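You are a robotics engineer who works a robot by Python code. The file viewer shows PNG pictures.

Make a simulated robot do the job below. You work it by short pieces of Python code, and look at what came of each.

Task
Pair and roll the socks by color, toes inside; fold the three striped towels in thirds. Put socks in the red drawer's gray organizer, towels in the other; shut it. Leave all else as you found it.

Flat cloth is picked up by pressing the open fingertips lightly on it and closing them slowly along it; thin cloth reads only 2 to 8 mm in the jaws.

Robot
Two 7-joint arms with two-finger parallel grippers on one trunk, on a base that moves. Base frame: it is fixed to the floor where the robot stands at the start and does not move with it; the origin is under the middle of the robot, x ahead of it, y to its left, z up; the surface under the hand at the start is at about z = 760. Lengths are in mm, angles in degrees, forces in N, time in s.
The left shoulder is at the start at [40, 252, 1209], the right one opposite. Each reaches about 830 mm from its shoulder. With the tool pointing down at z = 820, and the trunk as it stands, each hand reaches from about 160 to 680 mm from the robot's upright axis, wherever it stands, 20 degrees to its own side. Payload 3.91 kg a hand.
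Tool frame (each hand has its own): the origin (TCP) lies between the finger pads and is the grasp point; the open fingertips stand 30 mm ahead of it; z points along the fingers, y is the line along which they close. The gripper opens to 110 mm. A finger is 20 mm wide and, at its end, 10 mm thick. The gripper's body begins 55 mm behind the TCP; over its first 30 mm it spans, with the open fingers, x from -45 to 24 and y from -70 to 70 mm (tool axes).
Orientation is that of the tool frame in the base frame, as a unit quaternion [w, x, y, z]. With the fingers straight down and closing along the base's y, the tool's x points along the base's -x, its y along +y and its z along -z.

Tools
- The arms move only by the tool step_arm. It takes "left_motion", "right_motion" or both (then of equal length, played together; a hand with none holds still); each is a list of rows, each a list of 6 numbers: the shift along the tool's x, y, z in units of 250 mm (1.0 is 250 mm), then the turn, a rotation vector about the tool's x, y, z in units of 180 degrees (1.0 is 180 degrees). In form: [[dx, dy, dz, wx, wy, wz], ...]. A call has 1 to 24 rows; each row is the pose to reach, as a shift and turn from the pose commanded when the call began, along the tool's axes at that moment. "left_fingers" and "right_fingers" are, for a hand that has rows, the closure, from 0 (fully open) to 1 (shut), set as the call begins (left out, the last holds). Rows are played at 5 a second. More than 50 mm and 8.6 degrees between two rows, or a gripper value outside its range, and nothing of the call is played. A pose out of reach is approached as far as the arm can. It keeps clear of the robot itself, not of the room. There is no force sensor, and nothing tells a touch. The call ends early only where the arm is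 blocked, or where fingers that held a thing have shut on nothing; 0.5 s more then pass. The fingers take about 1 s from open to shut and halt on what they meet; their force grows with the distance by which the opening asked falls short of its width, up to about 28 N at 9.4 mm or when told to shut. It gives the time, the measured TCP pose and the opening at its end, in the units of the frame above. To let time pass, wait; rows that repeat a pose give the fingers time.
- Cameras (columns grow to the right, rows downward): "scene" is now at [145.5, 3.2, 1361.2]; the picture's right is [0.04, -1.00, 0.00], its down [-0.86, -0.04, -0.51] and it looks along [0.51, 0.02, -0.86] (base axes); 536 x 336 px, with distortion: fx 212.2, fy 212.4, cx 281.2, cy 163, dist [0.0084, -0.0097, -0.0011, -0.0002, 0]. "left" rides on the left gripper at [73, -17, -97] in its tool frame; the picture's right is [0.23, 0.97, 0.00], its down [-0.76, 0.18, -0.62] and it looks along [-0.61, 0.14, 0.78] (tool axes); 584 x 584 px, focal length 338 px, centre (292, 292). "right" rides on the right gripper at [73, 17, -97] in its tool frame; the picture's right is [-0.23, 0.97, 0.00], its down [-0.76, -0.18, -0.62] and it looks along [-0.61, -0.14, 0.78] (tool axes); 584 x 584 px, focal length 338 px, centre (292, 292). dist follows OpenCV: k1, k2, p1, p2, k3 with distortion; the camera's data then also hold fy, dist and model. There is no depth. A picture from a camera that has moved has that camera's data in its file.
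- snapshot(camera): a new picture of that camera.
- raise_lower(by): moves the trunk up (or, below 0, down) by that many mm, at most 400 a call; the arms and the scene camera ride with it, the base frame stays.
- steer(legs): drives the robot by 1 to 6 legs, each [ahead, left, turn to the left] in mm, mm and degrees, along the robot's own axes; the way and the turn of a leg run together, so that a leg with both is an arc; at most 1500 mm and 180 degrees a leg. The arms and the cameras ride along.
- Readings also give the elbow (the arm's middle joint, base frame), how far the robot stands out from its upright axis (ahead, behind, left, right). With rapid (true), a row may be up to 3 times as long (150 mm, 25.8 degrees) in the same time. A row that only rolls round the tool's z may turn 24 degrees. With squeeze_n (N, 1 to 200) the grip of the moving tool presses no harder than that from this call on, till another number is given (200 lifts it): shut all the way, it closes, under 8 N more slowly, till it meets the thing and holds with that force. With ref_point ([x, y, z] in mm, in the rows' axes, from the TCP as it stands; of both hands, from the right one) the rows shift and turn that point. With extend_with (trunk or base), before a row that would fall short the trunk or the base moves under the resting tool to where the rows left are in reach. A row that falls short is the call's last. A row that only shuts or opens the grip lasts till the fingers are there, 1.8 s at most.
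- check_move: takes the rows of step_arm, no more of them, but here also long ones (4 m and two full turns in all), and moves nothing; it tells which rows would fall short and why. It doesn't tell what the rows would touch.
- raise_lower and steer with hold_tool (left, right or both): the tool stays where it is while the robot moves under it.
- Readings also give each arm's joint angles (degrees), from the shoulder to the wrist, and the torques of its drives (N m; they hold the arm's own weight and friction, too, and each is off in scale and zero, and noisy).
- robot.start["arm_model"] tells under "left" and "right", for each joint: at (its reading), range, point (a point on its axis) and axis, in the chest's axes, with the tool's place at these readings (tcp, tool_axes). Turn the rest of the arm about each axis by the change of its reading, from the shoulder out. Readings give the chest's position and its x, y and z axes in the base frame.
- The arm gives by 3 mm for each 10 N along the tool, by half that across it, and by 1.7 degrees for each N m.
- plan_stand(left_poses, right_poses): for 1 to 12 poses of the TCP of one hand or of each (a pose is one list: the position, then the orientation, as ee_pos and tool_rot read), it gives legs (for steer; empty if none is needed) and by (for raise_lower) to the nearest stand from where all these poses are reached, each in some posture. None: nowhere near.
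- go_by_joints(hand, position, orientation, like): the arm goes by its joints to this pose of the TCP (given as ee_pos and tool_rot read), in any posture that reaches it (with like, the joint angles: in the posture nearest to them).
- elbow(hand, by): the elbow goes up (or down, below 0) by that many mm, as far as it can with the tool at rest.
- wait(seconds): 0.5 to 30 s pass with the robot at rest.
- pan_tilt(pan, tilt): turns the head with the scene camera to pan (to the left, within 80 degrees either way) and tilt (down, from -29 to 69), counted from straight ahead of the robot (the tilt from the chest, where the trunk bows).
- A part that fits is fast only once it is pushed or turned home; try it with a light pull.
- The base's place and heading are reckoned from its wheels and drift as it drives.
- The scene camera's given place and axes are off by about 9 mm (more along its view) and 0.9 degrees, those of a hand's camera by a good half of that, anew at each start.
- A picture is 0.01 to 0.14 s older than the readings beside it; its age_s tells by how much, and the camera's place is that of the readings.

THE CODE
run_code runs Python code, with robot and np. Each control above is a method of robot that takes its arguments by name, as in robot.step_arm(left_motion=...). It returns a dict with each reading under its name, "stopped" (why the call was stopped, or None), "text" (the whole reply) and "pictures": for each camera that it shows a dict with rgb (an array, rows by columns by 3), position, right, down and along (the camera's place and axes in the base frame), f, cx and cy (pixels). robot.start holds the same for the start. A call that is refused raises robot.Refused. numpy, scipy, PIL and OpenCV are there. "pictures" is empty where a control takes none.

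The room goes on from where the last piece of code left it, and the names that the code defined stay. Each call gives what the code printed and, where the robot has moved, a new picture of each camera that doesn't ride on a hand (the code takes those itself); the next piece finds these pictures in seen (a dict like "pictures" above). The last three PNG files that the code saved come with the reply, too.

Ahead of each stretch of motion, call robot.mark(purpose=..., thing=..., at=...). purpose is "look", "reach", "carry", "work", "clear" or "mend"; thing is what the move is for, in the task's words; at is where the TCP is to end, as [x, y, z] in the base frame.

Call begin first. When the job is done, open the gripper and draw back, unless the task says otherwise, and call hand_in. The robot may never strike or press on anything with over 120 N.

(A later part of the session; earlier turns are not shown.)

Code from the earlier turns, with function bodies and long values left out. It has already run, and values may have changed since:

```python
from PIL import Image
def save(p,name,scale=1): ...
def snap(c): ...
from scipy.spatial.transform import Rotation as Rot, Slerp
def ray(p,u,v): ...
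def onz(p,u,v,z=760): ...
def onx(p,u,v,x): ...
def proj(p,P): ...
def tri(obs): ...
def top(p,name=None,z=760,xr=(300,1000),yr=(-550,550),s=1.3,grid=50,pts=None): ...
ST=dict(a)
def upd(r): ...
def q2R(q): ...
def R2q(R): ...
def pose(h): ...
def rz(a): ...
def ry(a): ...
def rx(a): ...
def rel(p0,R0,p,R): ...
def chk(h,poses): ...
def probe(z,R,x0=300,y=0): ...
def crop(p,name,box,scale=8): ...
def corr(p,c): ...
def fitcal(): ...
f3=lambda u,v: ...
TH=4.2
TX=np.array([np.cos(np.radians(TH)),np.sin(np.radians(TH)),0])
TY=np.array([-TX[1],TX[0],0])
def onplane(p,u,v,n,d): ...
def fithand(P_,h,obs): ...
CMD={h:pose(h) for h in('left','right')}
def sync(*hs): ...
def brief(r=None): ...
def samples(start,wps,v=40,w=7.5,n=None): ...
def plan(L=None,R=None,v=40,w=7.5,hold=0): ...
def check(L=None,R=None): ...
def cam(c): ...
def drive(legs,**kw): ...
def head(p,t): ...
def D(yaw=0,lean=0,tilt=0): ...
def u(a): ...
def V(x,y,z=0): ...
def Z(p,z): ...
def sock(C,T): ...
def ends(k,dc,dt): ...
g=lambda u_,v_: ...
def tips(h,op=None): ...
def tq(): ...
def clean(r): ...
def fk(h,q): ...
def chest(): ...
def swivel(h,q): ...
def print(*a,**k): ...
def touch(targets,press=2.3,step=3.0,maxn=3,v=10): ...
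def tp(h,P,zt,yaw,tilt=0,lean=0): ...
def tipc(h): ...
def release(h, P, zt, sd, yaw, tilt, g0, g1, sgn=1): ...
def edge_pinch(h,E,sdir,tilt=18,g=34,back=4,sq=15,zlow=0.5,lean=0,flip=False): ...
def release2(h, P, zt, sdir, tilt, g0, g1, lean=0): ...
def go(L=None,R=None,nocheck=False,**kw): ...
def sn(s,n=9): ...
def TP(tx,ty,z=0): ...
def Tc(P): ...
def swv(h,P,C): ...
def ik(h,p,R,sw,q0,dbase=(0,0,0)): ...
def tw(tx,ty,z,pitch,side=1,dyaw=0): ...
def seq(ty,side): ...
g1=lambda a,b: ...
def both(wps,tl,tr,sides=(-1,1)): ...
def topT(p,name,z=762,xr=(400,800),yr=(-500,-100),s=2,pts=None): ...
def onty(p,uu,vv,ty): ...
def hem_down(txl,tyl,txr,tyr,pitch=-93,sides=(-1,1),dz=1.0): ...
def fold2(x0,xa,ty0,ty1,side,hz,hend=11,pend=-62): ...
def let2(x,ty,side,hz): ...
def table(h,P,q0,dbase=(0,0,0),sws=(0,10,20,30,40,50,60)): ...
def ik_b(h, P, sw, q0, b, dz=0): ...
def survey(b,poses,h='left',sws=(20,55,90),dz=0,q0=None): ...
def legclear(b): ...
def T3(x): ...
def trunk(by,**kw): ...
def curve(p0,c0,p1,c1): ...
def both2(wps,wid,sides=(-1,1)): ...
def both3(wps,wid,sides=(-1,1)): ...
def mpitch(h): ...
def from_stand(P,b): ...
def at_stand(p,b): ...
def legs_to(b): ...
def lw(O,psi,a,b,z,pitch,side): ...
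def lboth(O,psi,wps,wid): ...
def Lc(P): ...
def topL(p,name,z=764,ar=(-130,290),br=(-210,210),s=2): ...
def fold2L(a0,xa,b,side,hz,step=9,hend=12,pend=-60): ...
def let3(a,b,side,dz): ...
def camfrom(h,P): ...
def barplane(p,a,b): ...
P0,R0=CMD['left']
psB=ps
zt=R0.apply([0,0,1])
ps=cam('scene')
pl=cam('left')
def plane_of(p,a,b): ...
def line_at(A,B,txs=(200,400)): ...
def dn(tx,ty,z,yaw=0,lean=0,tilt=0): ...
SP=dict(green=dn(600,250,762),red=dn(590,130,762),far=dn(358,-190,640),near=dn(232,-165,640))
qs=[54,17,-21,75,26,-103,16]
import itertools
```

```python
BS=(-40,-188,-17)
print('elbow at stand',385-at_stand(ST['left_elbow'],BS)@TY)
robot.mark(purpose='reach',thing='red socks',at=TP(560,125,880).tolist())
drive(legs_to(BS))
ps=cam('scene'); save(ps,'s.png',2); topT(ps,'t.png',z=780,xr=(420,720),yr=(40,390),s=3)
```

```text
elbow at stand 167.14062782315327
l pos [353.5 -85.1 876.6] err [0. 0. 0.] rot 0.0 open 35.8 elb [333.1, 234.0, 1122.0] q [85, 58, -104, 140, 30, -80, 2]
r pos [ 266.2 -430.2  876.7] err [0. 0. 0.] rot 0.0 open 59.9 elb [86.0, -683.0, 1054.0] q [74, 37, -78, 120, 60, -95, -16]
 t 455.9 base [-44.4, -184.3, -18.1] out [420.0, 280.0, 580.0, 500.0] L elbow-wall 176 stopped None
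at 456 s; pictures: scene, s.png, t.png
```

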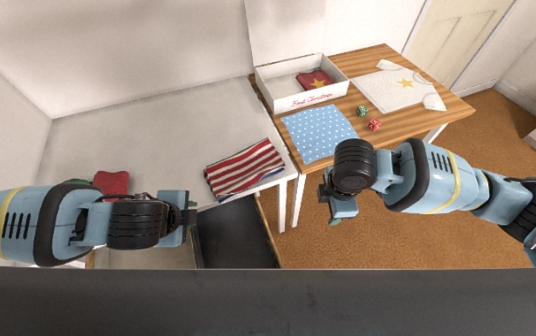

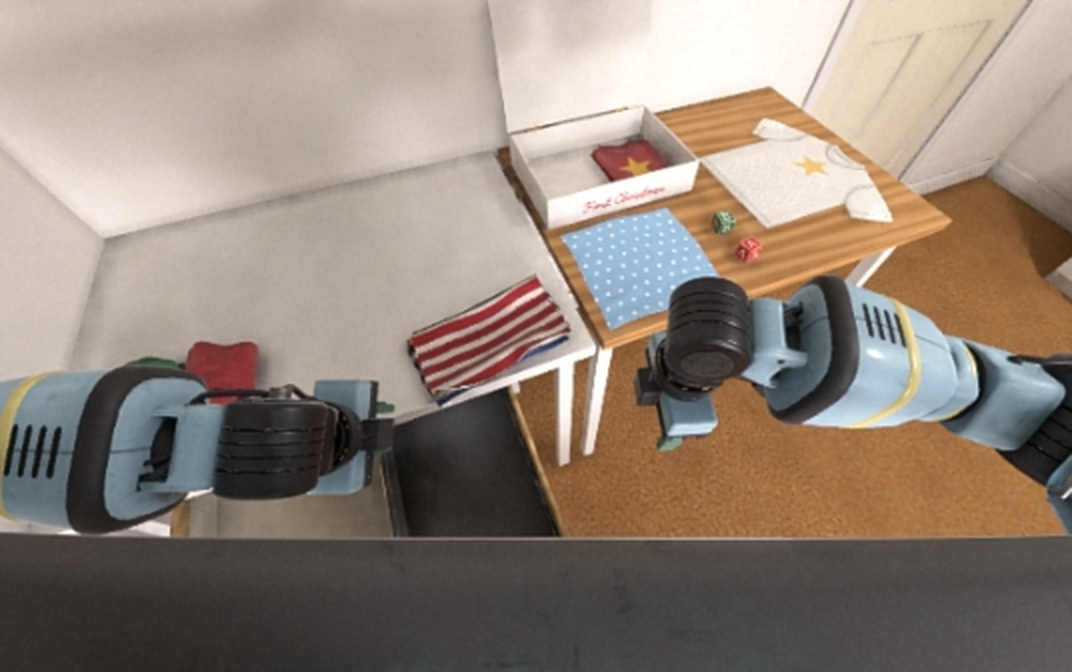

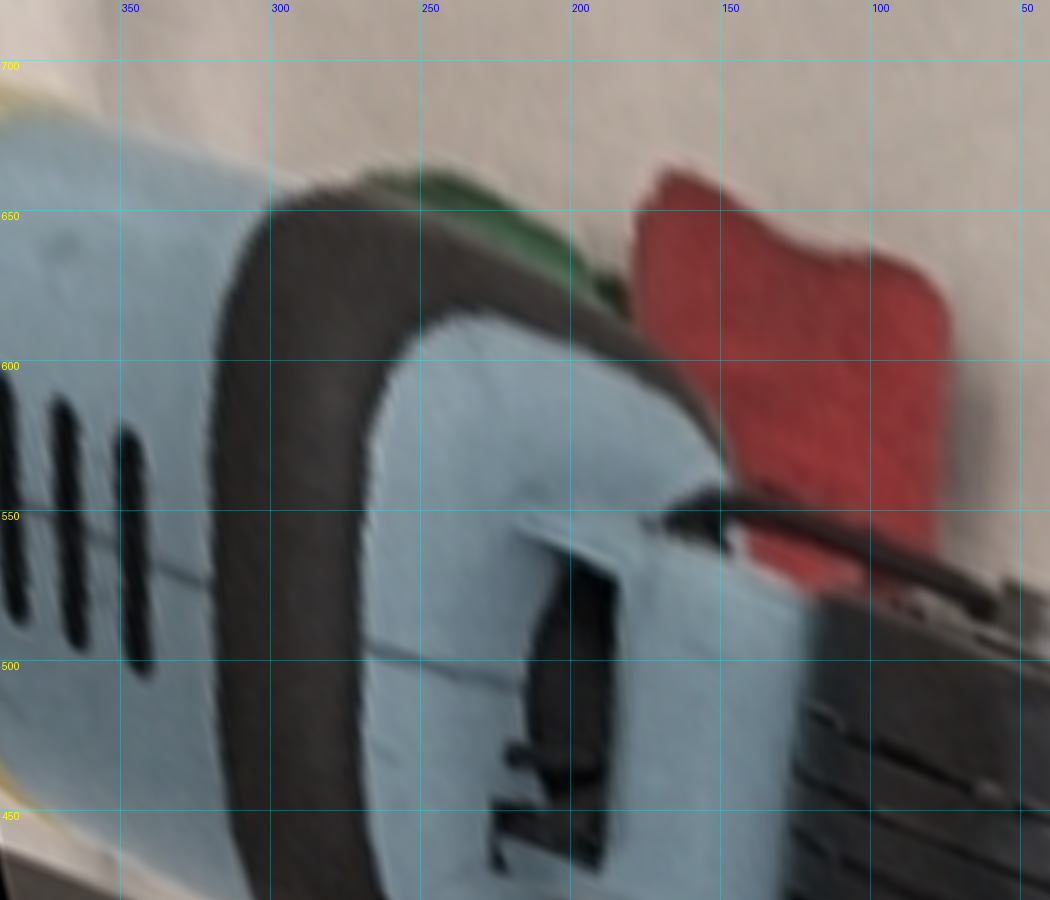

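```python
W=[dn(470,0,850,-45),dn(545,128,835,0)]
for P in W:
    print([round(385-ik_b('left',P,sw,ST['left_joint angles'],ST['robot x, y, heading'])[2]@TY) for sw in(60,90,110)])
go(W,None,lf=110,v=35,w=8)
ps=cam('scene'); pl=cam('left'); save(pl,'l.png',1.6); save(ps,'s.png',2)
```

```text
[155, 126, 143]
[136, 103, 111]
l pos [533.8 167.  865.2] err [-0.4 -0.6  0.2] rot 0.4 open 109.6 elb [277.0, 300.9, 1160.0] q [82, 74, -84, 88, 83, -71, 38]
r pos [ 266.  -430.3  876.8] err [-0.2 -0.1  0.1] rot 0.2 open 59.9 elb [86.0, -683.0, 1054.0] q [74, 37, -78, 120, 60, -95, -16]
 t 459.3 base [-44.1, -184.2, -18.2] out [490.0, 280.0, 620.0, 500.0] L elbow-wall 105 stopped None
at 459 s; pictures: scene, l.png, s.png
```

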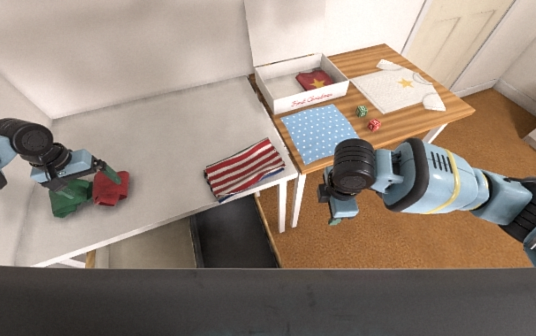

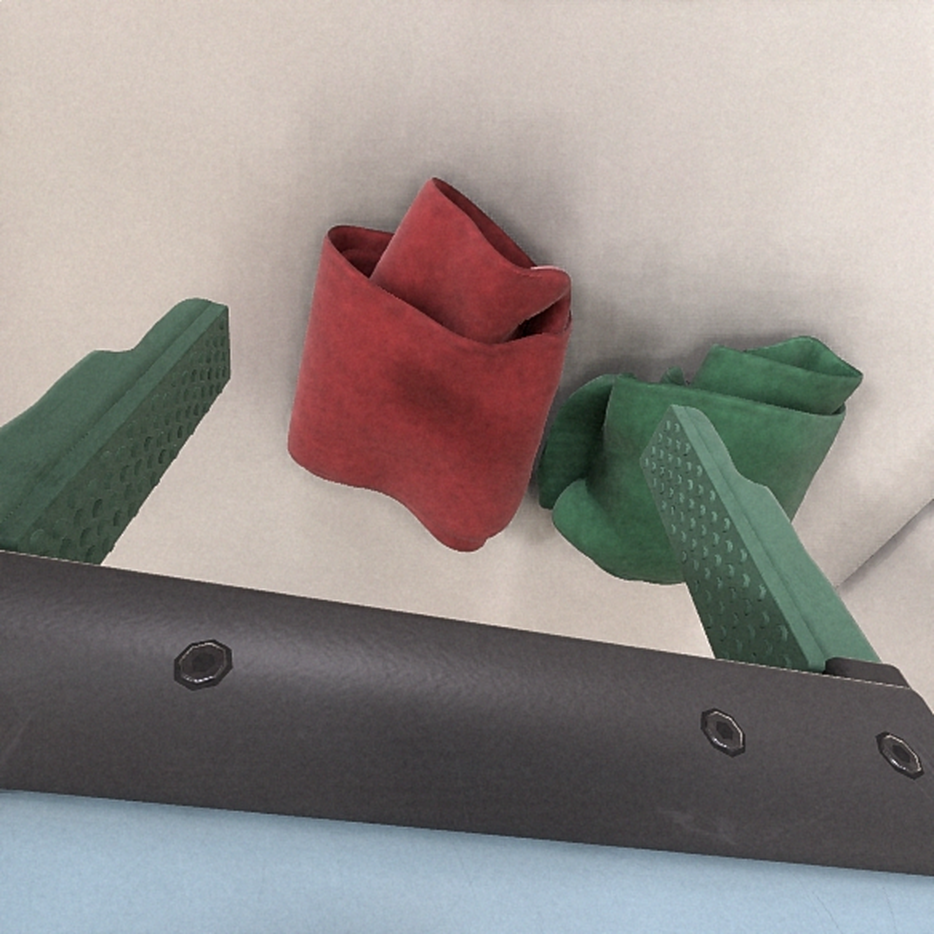

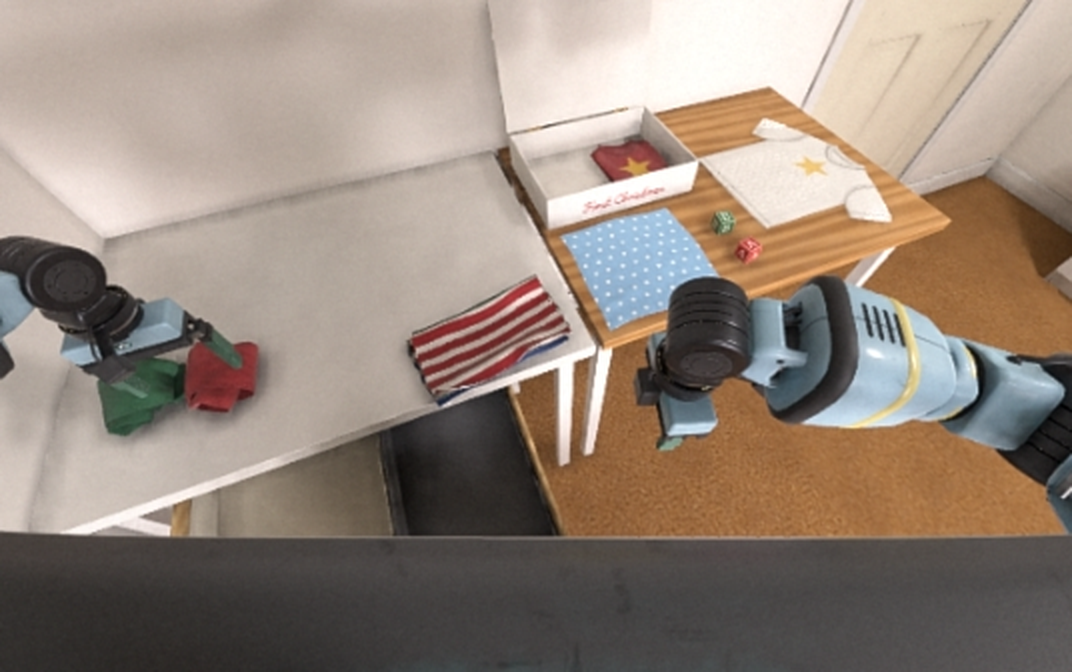

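```python
topT(pl,'t.png',z=780,xr=(480,700),yr=(40,350),s=3.3)
G=lambda a,b:(a/1.6,b/1.6)
for nm,uv in dict(rear_near=(329,232),rear_far=(289,445),front_near=(571,315),front_mid=(545,420),front_far=(512,520),core=(434,178),farend=(465,550),g_tail_near=(605,376),g_tail_mid=(548,425),g_tail_far=(540,500)).items():
    print(nm,[Tc(onz(pl,*G(*uv),z)).round(0)[:2] for z in(770,782)])
P,e=tri([(pl,*G(329,232)),(ps,119.5,199.5)]); print(Tc(P).round(0),e)
print('table edge',[Tc(onz(ps,*uv,760)).round(0) for uv in((40,262),(120,235),(200,208),(296.5,172))])
```

```text
rear_near [array([534.,  83.]), array([531.,  85.])]
rear_far [array([625.,  73.]), array([615.,  76.])]
front_near [array([542., 169.]), array([538., 165.])]
front_mid [array([587., 174.]), array([580., 170.])]
front_far [array([644., 177.]), array([633., 173.])]
core [array([511., 112.]), array([509., 112.])]
farend [array([670., 161.]), array([657., 158.])]
g_tail_near [array([562., 190.]), array([557., 185.])]
g_tail_mid [array([589., 176.]), array([582., 172.])]
g_tail_far [array([629., 186.]), array([619., 182.])]
[521.  90. 793.] [6.6, 6.6]
table edge [array([421., 308., 760.]), array([418., 108., 760.]), array([ 414., -117.,  760.]), array([ 420., -447.,  760.])]
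at 459 s; pictures: t.png
```

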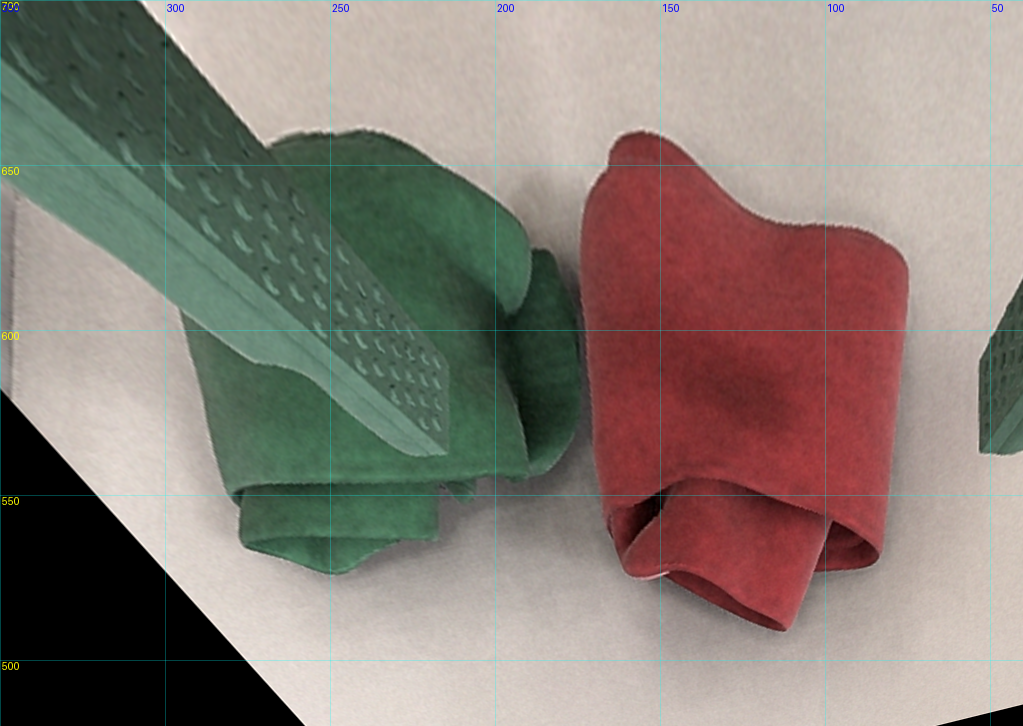

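```python
robot.mark(purpose='reach',thing='red socks',at=TP(582,98,795).tolist())
go([dn(578,122,803),dn(582,121,782),dn(582,101,778),dn(582,99,764.5)],None,v=14)
pl1=cam('left')
go([dn(582,103,764.5)],None,lf=42,v=2,hold=1,squeeze_n=15)
pl=cam('left'); Image.fromarray(np.hstack([pl1['rgb'][:400],pl['rgb'][:400]])).save('h.png')
```

```text
l pos [572.  141.  794.8] err [-1.2 -0.4  0.3] rot 0.3 open 109.6 elb [319.0, 250.9, 1122.0] q [80, 61, -88, 72, 84, -64, 34]
r pos [ 266.  -430.3  876.8] err [-0.2 -0.1  0.1] rot 0.2 open 59.9 elb [85.9, -682.9, 1052.9] q [74, 37, -78, 120, 60, -95, -16]
 t 462.2 base [-44.1, -184.2, -18.2] out [530.0, 280.0, 590.0, 500.0] L elbow-wall 158 stopped None
l pos [572.1 144.7 794.9] err [-0.8 -0.6  0.4] rot 0.3 open 84.4 elb [318.1, 253.1, 1122.1] q [80, 62, -88, 72, 84, -64, 34]
r pos [ 266.  -430.3  876.8] err [-0.2 -0.1  0.1] rot 0.2 open 59.9 elb [85.9, -682.9, 1052.9] q [74, 37, -78, 120, 60, -95, -16]
 t 463.4 base [-44.1, -184.2, -18.2] out [530.0, 280.0, 590.0, 500.0] L elbow-wall 156 stopped None
at 463 s; pictures: scene, h.png
```

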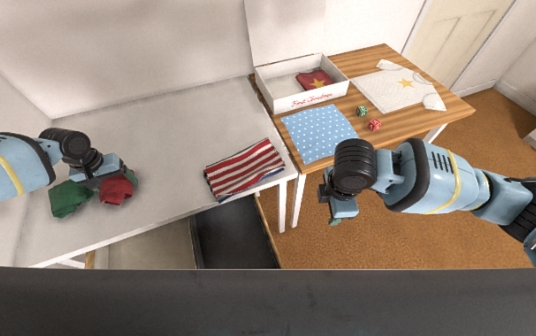

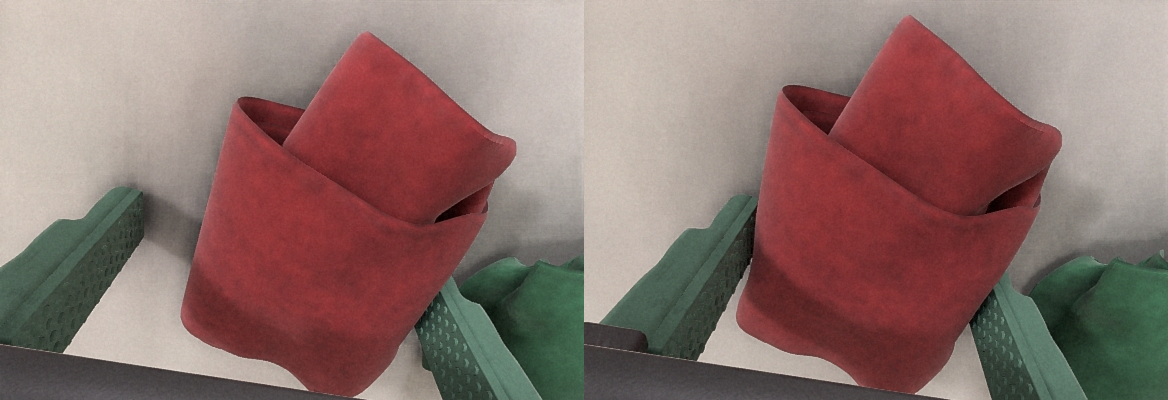

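```python
go([CMD['left']],None,lf=42,hold=3,squeeze_n=15)
pl=cam('left'); save(pl,'l.png',1.3); print(ST['left_joint torques'])
```

```text
l pos [572.1 144.5 794.9] err [-0.8 -0.8  0.4] rot 0.3 open 40.8 elb [318.1, 253.1, 1122.1] q [80, 62, -88, 72, 84, -64, 33]
r pos [ 265.9 -430.4  876.8] err [-0.3 -0.2  0.1] rot 0.2 open 59.9 elb [85.9, -682.9, 1052.9] q [74, 37, -78, 120, 60, -95, -16]
 t 468.4 base [-44.1, -184.2, -18.2] out [530.0, 280.0, 590.0, 500.0] L elbow-wall 156 stopped None
[17.54, 7.78, 4.34, -0.74, -0.08, -0.26, -0.03]
at 468 s; pictures: scene, l.png
```

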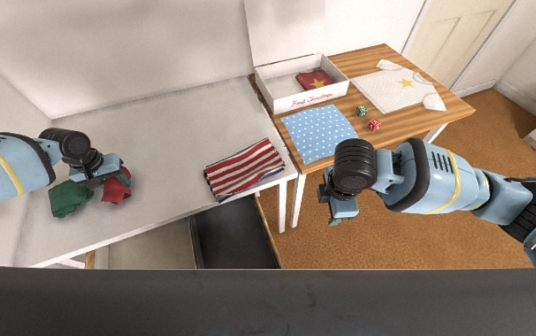

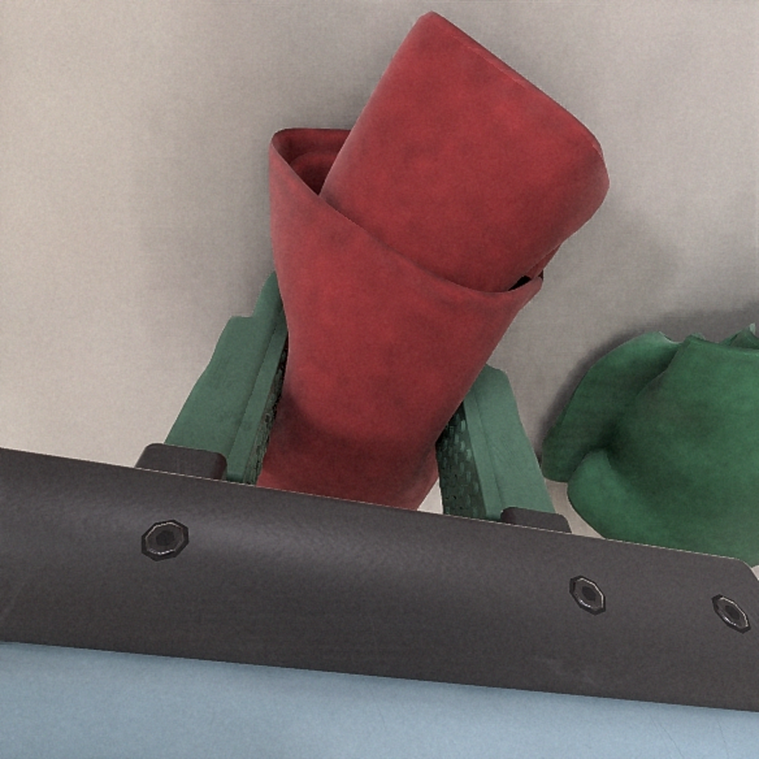

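```python
robot.mark(purpose='carry',thing='red socks',at=TP(355,-205,672).tolist())
go([dn(578,98,815),dn(500,20,858),dn(370,-120,850),dn(318,-162,765)],None,v=32)
ps=cam('scene'); pl=cam('left'); pr=cam('right'); save(pl,'l.png',1.3); save(pr,'r.png',1.3); crop(ps,'s.png',(150,150,330,275),6)
```

```text
l pos [ 327.2 -138.9  795.1] err [-1.8 -0.6  0.1] rot 0.2 open 40.3 elb [354.1, 158.0, 1066.2] q [77, 42, -97, 118, 56, -78, 104]
r pos [ 266.1 -430.4  877.1] err [-0.1 -0.2  0.4] rot 0.2 open 59.9 elb [86.0, -683.1, 1053.9] q [74, 37, -78, 120, 60, -95, -16]
 t 472.1 base [-44.1, -184.2, -18.2] out [420.0, 280.0, 520.0, 500.0] L elbow-wall 253 stopped None
at 472 s; pictures: scene, l.png, r.png, s.png
```

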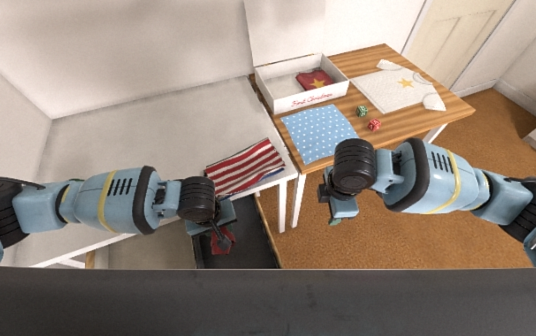

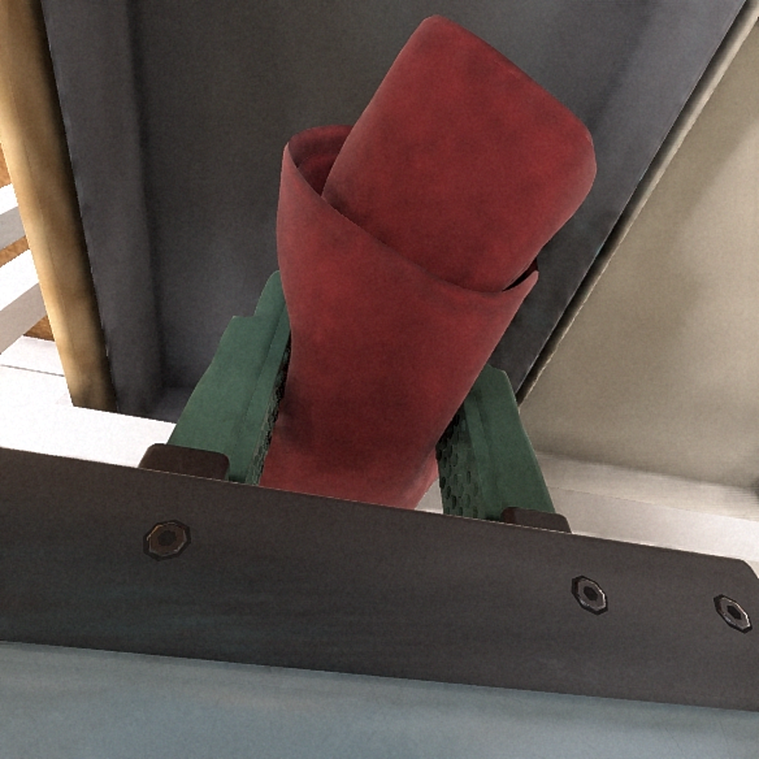

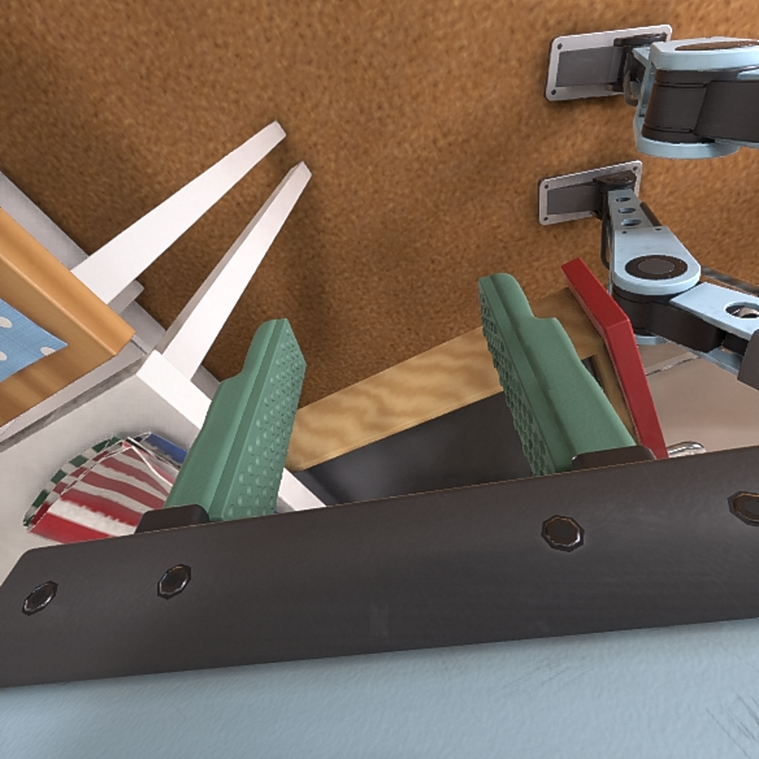

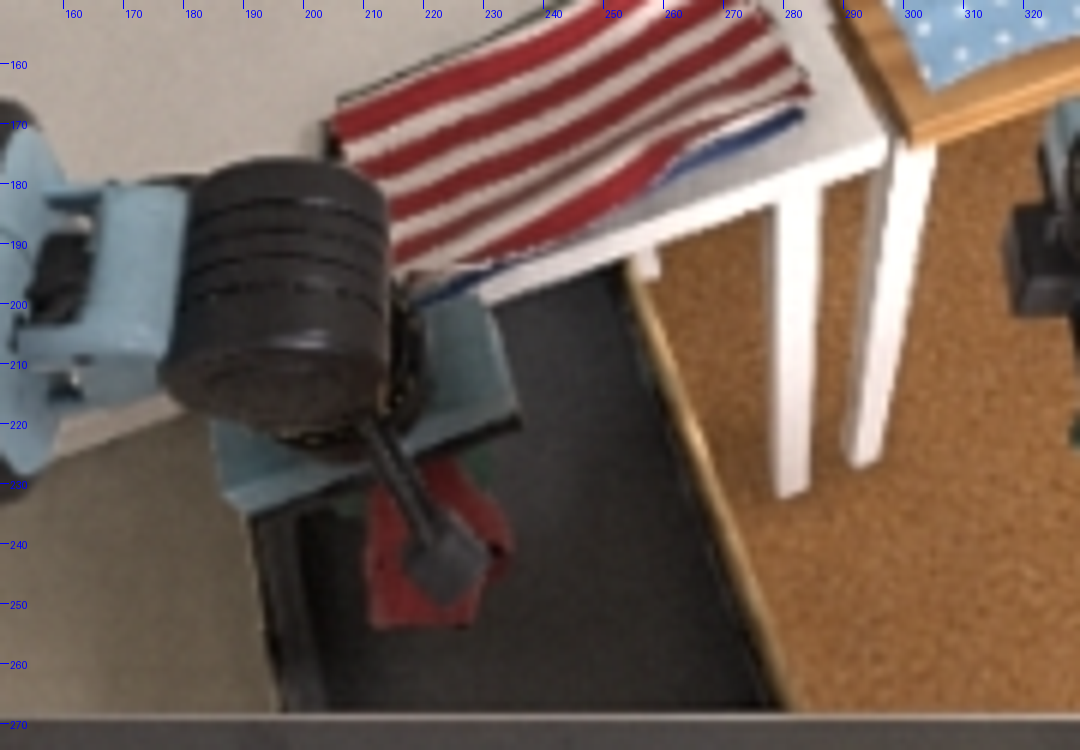

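```python
print('left rim',[Tc(onz(pl,*g(*uv),703)).round(0) for uv in((745,12),(520,400))],'right rim',[Tc(onz(pl,*g(*uv),703)).round(0) for uv in((45,20),(112,400))])
print('right floor edge',[Tc(onz(pl,*g(*uv),z)).round(0) for z in(632,640) for uv in((135,20),(163,388))])
print('table edge',[Tc(onz(pl,*g(*uv),730)).round(0) for uv in((75,405),(170,422))])
go([dn(318,-162,700),dn(330,-186,666),dn(354,-203,646)],None,v=14)
print(ST['left_joint torques'])
pl=cam('left'); save(pl,'l.png',1.3)
```

```text
left rim [array([216., -64., 703.]), array([384., -63., 703.])] right rim [array([ 270., -280.,  703.]), array([ 437., -281.,  703.])]
right floor edge [array([ 270., -282.,  632.]), array([ 490., -284.,  632.]), array([ 270., -278.,  640.]), array([ 482., -280.,  640.])]
table edge [array([ 416., -283.,  730.]), array([ 417., -240.,  730.])]
l pos [ 364.8 -176.6  679.5] err [-3.1 -0.1  3.5] rot 0.7 open 41.0 elb [341.1, 92.9, 1013.0] q [69, 29, -98, 89, 54, -66, 94]
r pos [ 265.5 -430.1  876.7] err [-0.7  0.1  0. ] rot 0.2 open 59.9 elb [86.0, -683.1, 1053.9] q [74, 37, -78, 120, 60, -95, -16]
 t 475.2 base [-44.2, -184.2, -18.1] out [430.0, 280.0, 460.0, 500.0] L elbow-wall 317 stopped None
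[17.4, 2.39, 4.06, 0.26, -0.62, 0.6, -0.1]
at 475 s; pictures: scene, l.png
```

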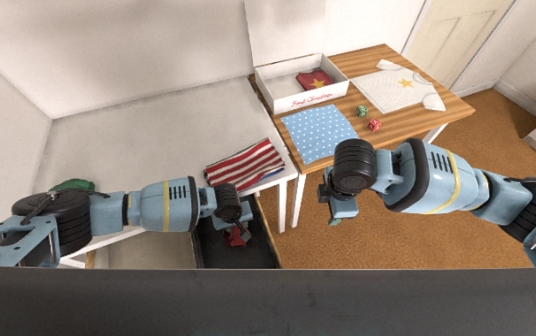

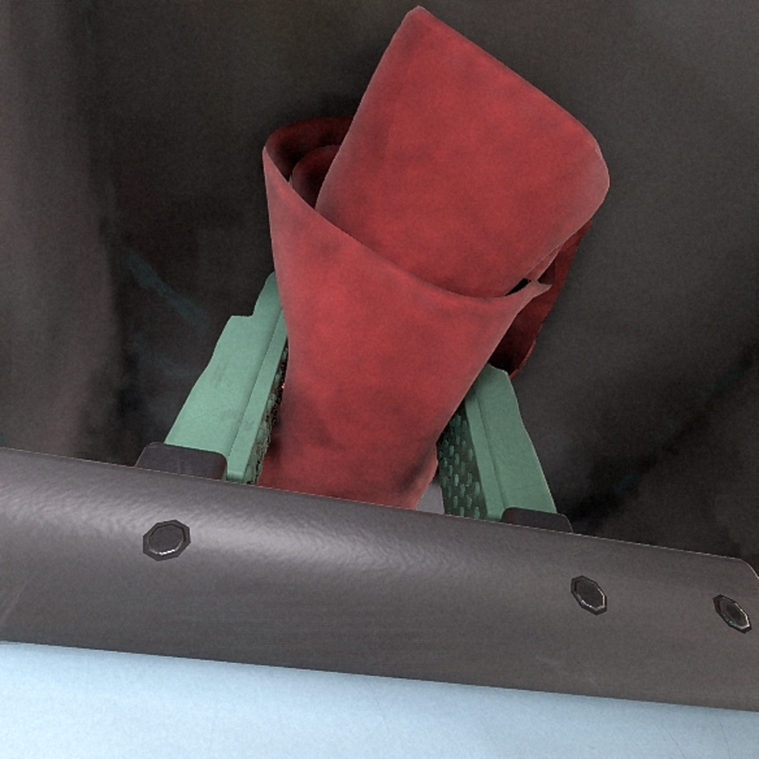

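```python
robot.mark(purpose='clear',thing='red socks',at=TP(335,-195,800).tolist())
go([dn(351,-203,653)],None,lf=92,v=8,hold=3,squeeze_n=200)
go([dn(345,-203,700),dn(325,-185,770)],None,v=30)
ps=cam('scene'); pl=cam('left'); save(pl,'l.png',1.3)
```

```text
l pos [ 363.8 -177.3  683.4] err [-1.1 -0.6  0.4] rot 0.2 open 92.3 elb [341.1, 96.9, 1014.0] q [69, 29, -98, 91, 52, -66, 95]
r pos [ 266.2 -430.5  877.1] err [ 0.  -0.3  0.4] rot 0.2 open 59.9 elb [86.0, -683.1, 1053.9] q [74, 37, -78, 120, 60, -95, -16]
 t 476.1 base [-44.1, -184.2, -18.2] out [430.0, 280.0, 460.0, 500.0] L elbow-wall 313 stopped None
l pos [ 336.3 -160.9  800.2] err [-1.4 -0.2  0.2] rot 0.1 open 92.3 elb [361.0, 137.1, 1064.9] q [78, 38, -96, 115, 58, -79, 104]
r pos [ 266.  -430.4  876.7] err [-0.2 -0.2  0. ] rot 0.2 open 59.9 elb [86.0, -683.1, 1053.9] q [74, 37, -78, 120, 60, -95, -16]
 t 477.6 base [-44.1, -184.2, -18.2] out [420.0, 280.0, 500.0, 500.0] L elbow-wall 275 stopped None
at 478 s; pictures: scene, l.png
```

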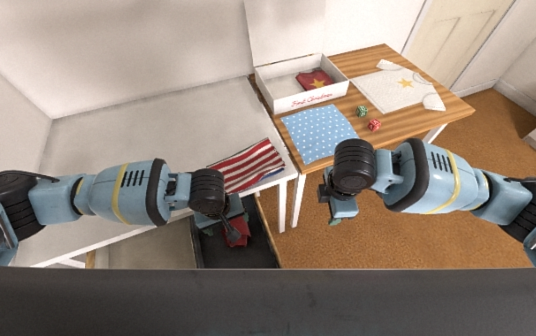

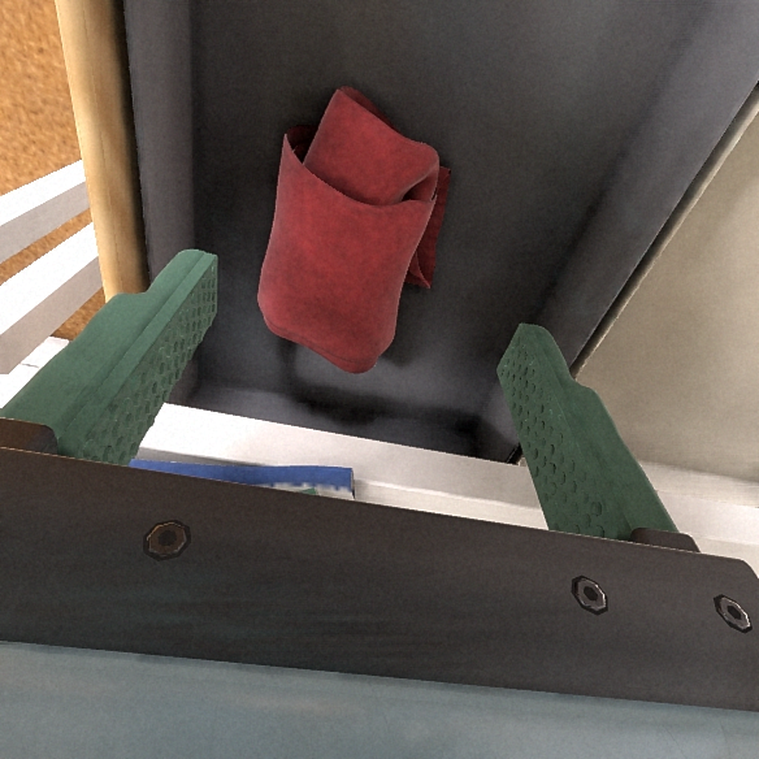

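```python
print('red roll',[Tc(onz(pl,*g(*uv),672)).round(0)[:2] for uv in((343,88),(285,137),(438,160),(260,300),(390,335),(365,372))])
print(swivel('left',ST['left_joint angles']))
W=[dn(400,-100,850),dn(520,60,850),dn(570,225,825)]
for P in W+[dn(600,245,764)]:
    print([round(385-ik_b('left',P,sw,ST['left_joint angles'],ST['robot x, y, heading'])[2]@TY) for sw in(60,90,110)])
robot.mark(purpose='reach',thing='green socks',at=TP(570,225,855).tolist())
go(W,None,lf=110,v=35)
ps=cam('scene'); pl=cam('left'); save(pl,'l.png',1.6); topT(pl,'t.png',z=780,xr=(480,700),yr=(100,370),s=3.3); crop(ps,'s.png',(20,150,130,240),8)
```

```text
red roll [array([ 277., -209.]), array([ 301., -230.]), array([ 293., -162.]), array([ 384., -235.]), array([ 389., -160.]), array([ 420., -168.])]
(84, 253)
[199, 185, 213]
[147, 115, 127]
[127, 97, 100]
[162, 141, 142]
l pos [551.7 265.7 854.8] err [-0.3 -0.4 -0.2] rot 0.3 open 110.0 elb [269.0, 307.8, 1161.1] q [81, 76, -85, 72, 90, -68, 18]
r pos [ 266.1 -430.4  876.9] err [-0.1 -0.2  0.2] rot 0.2 open 59.9 elb [86.0, -683.1, 1053.9] q [74, 37, -78, 120, 60, -95, -16]
 t 481.1 base [-44.1, -184.2, -18.2] out [470.0, 280.0, 690.0, 500.0] L elbow-wall 98 stopped None
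at 481 s; pictures: scene, l.png, t.png, s.png
```

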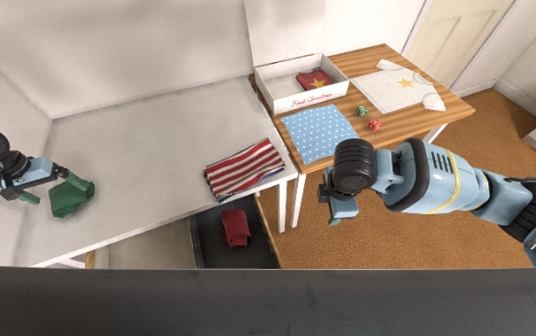

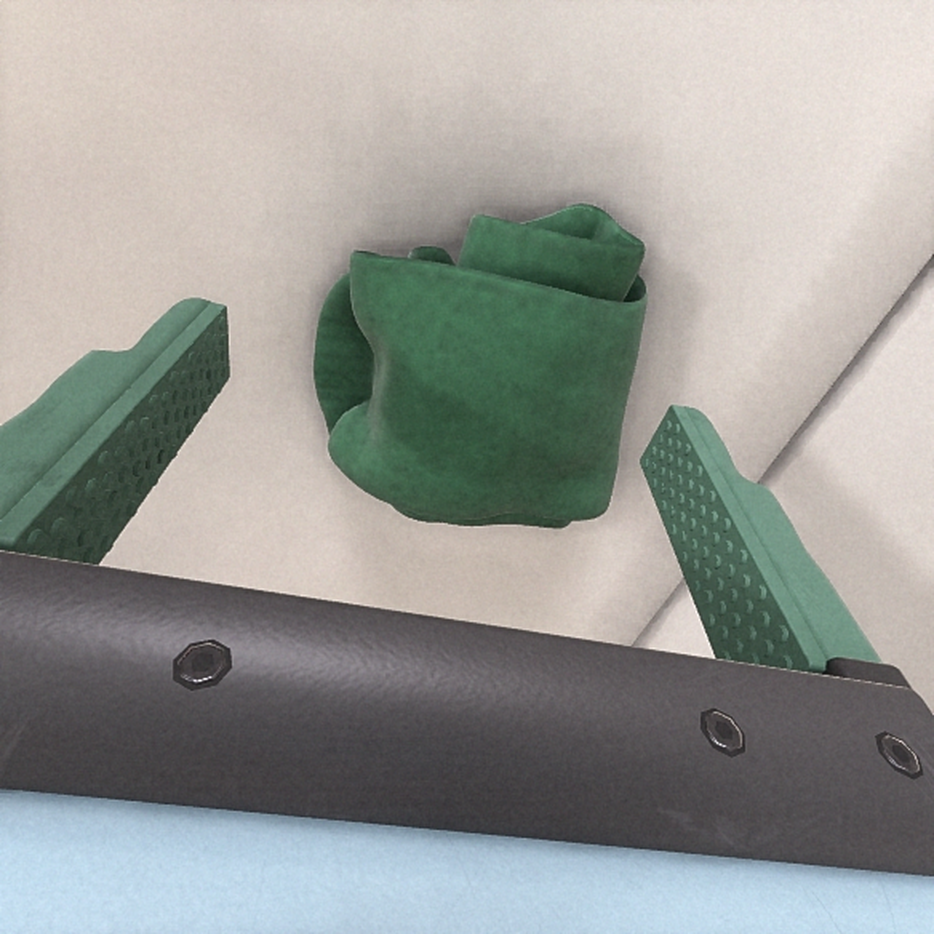

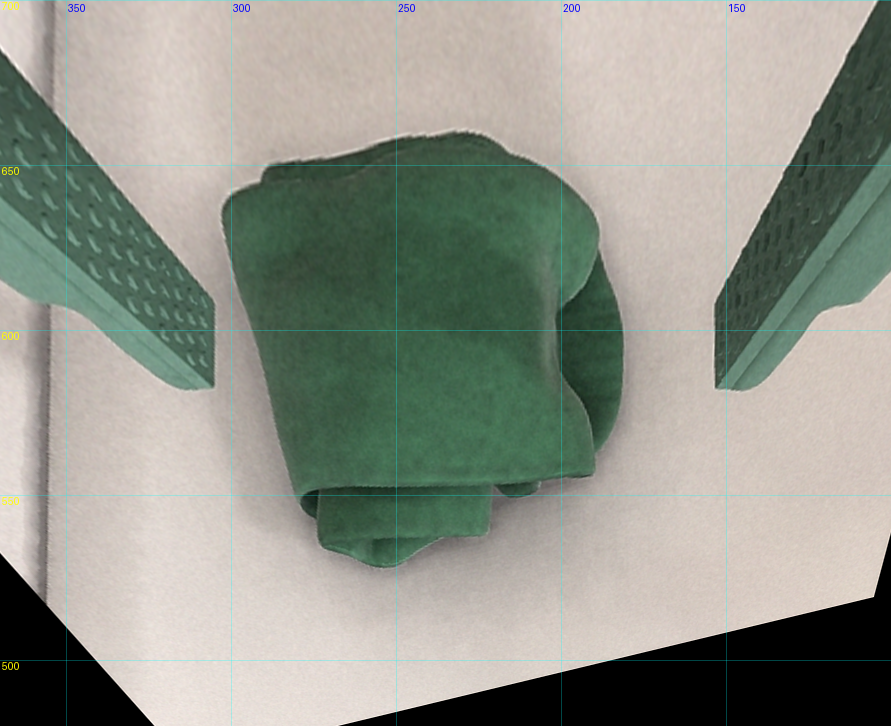

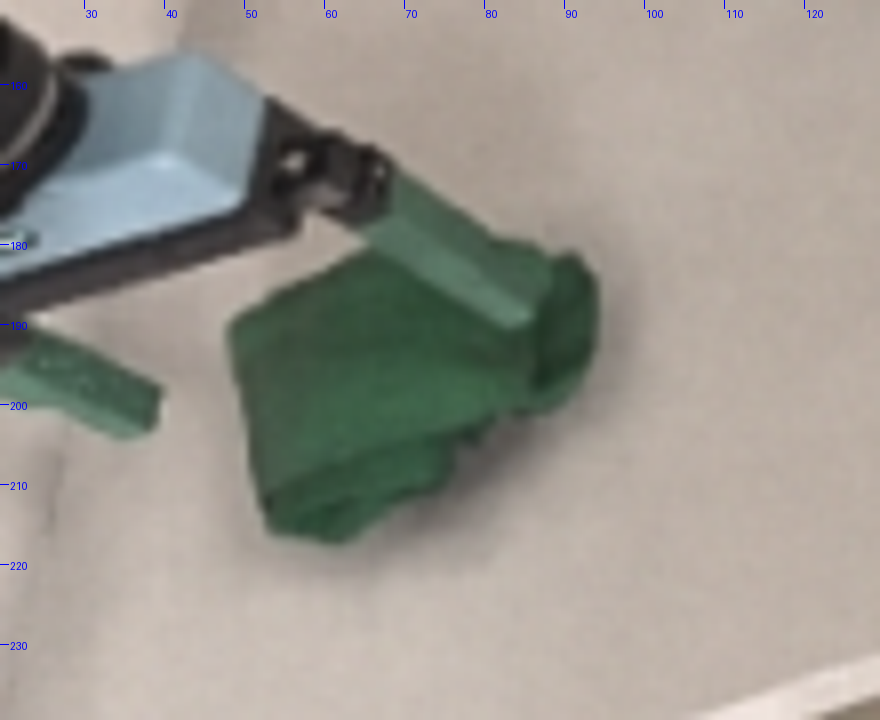

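```python
robot.mark(purpose='reach',thing='green socks',at=TP(594,246,799).tolist())
go([dn(590,245,800,6),dn(594,246,770,6)],None,lf=100,v=14)
pl1=cam('left')
go([CMD['left']],None,lf=42,hold=3,squeeze_n=200)
pl=cam('left'); Image.fromarray(np.hstack([pl1['rgb'][:400],pl['rgb'][:400]])).save('h.png')
```

```text
l pos [574.  287.9 799.1] err [-0.4 -0.9 -0.9] rot 0.3 open 100.0 elb [299.0, 274.1, 1128.9] q [77, 66, -87, 53, 96, -62, 13]
r pos [ 266.3 -430.4  876.9] err [ 0.1 -0.2  0.2] rot 0.2 open 59.9 elb [86.0, -682.9, 1055.0] q [73, 37, -78, 120, 60, -94, -16]
 t 482.6 base [-44.1, -184.2, -18.2] out [480.0, 280.0, 710.0, 500.0] L elbow-wall 134 stopped None
l pos [573.7 287.9 800.1] err [-0.7 -0.9  0.1] rot 0.2 open 40.8 elb [299.1, 274.9, 1130.0] q [77, 66, -87, 54, 96, -62, 14]
r pos [ 266.  -430.4  876.9] err [-0.2 -0.2  0.2] rot 0.2 open 59.9 elb [86.0, -682.9, 1055.0] q [73, 37, -78, 120, 60, -94, -16]
 t 484.7 base [-44.1, -184.2, -18.2] out [480.0, 280.0, 710.0, 500.0] L elbow-wall 133 stopped None
at 485 s; pictures: scene, h.png
```

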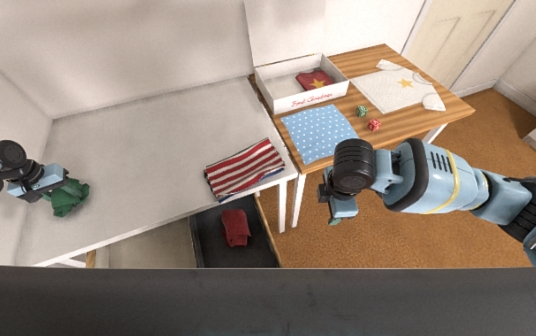

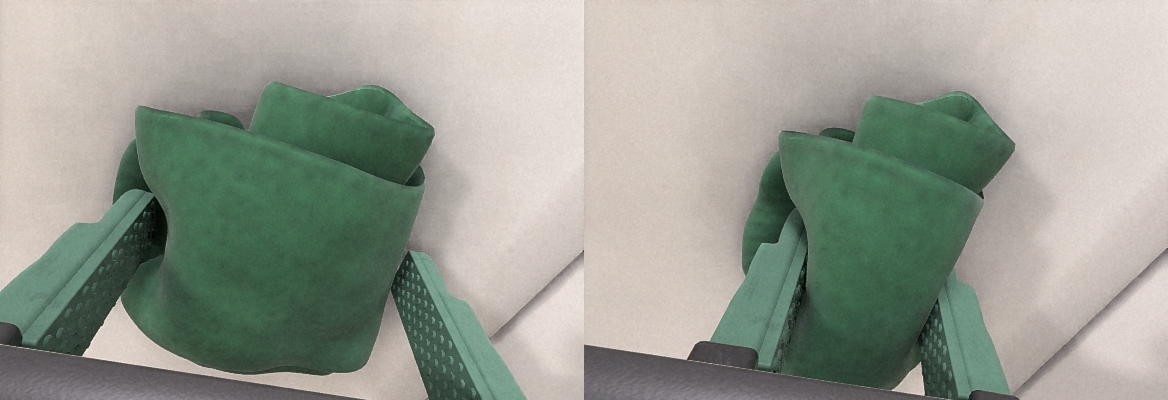

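```python
robot.mark(purpose='carry',thing='green socks',at=TP(228,-145,684).tolist())
go([dn(592,235,835,6),dn(520,70,870,-15),dn(350,-100,865,-65),tw(284,-144,780,-92,-1)],None,v=32)
ps=cam('scene'); pl=cam('left'); pr=cam('right'); save(pl,'l.png',1.3); save(pr,'r.png',1.3); crop(ps,'s.png',(150,160,330,275),6)
```

```text
l pos [ 293.4 -122.9  809.9] err [-1.4 -0.2 -0.1] rot 0.2 open 40.6 elb [359.1, 168.1, 1085.1] q [81, 44, -103, 126, 57, -76, 20]
r pos [ 266.2 -430.2  877.2] err [0.  0.  0.5] rot 0.2 open 59.9 elb [86.0, -683.1, 1054.1] q [74, 37, -78, 120, 60, -95, -16]
 t 489.5 base [-44.1, -184.2, -18.2] out [420.0, 280.0, 530.0, 500.0] L elbow-wall 244 stopped None
at 490 s; pictures: scene, l.png, r.png, s.png
```

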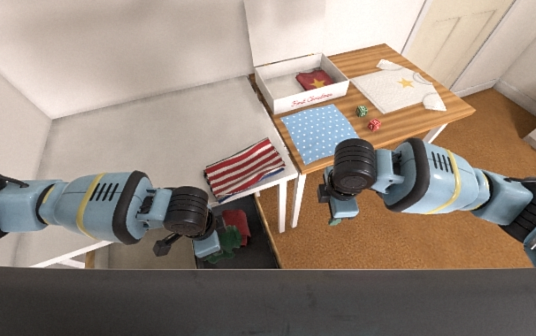

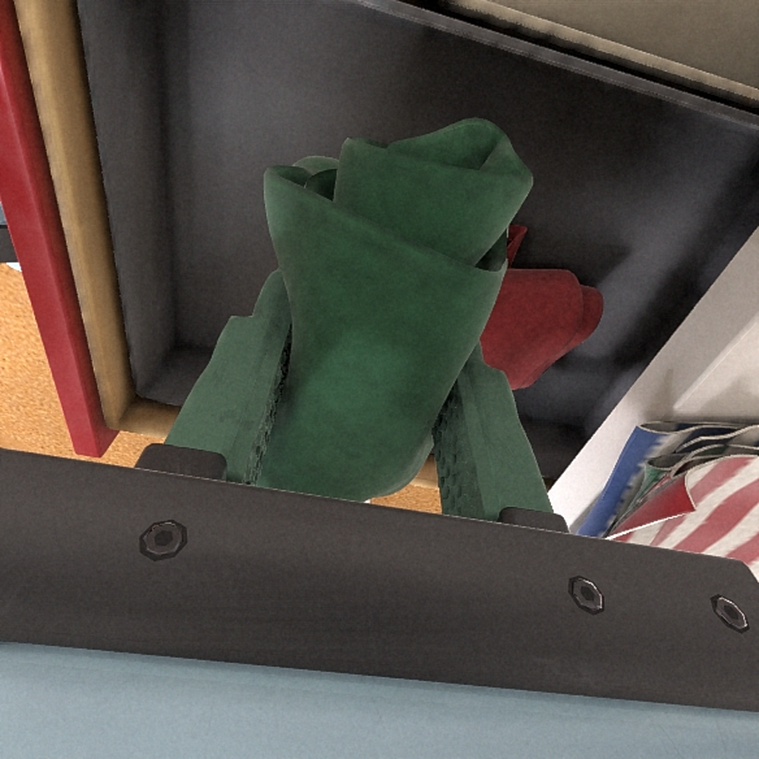

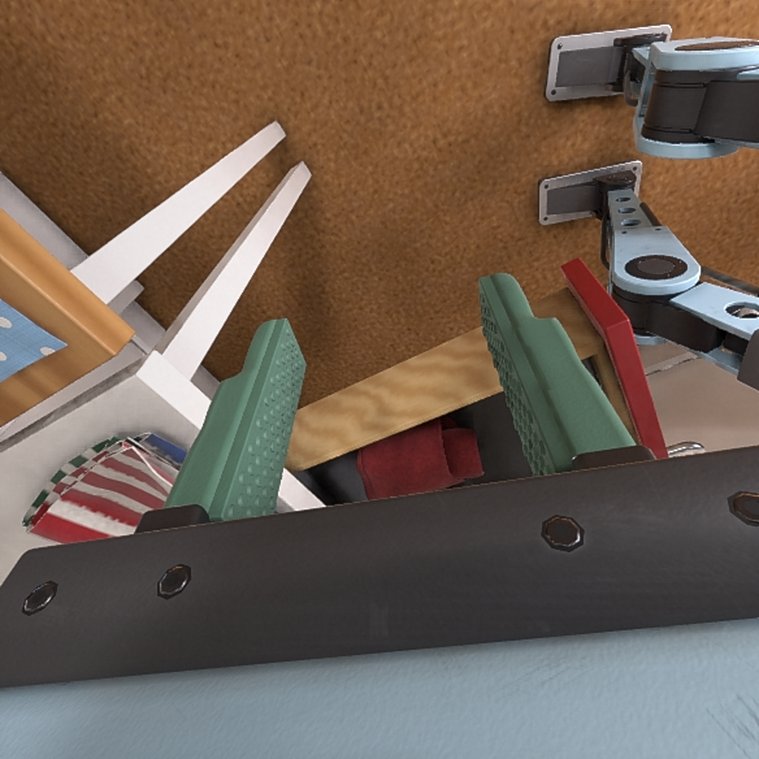

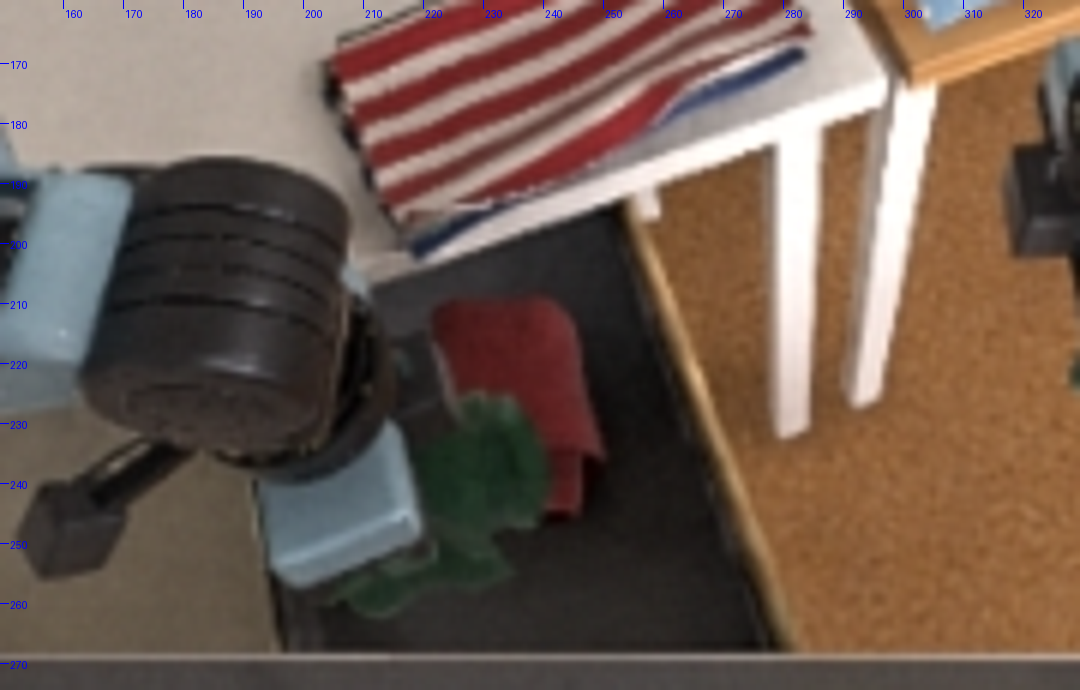

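```python
print('front rim',[Tc(onz(pl,*g(*uv),703)).round(0) for uv in((78,10),(135,395))],'front foot',[Tc(onz(pl,*g(*uv),647)).round(0) for uv in((170,100),(178,345))],'left rim',[Tc(onz(pl,*g(*uv),703)).round(0) for uv in((400,15),(750,125))])
go([tw(282,-144,722,-92,-1),tw(252,-144,686,-95,-1),tw(224,-144,657,-97,-1)],None,v=13)
print(ST['left_joint torques'])
pl=cam('left'); save(pl,'l.png',1.3); pr=cam('right'); crop(pr,'r.png',(230,280,470,400),5)
```

```text
front rim [array([162., -96., 703.]), array([ 163., -278.,  703.])] front foot [array([ 169., -127.,  647.]), array([ 166., -279.,  647.])] left rim [array([272., -71., 703.]), array([409., -71., 703.])]
l pos [ 238.8 -127.7  689.5] err [ 1.2 -0.8  2.7] rot 0.5 open 41.0 elb [328.8, 142.1, 1016.1] q [67, 37, -108, 111, 47, -65, 20]
r pos [ 266.2 -430.4  876.9] err [ 0.  -0.2  0.2] rot 0.2 open 59.9 elb [86.0, -683.1, 1054.1] q [74, 37, -78, 120, 60, -95, -16]
 t 493.5 base [-44.0, -184.2, -18.2] out [420.0, 280.0, 500.0, 500.0] L elbow-wall 267 stopped None
[8.82, 2.69, 1.16, 2.98, 0.4, 0.25, -0.04]
at 494 s; pictures: scene, l.png, r.png
```

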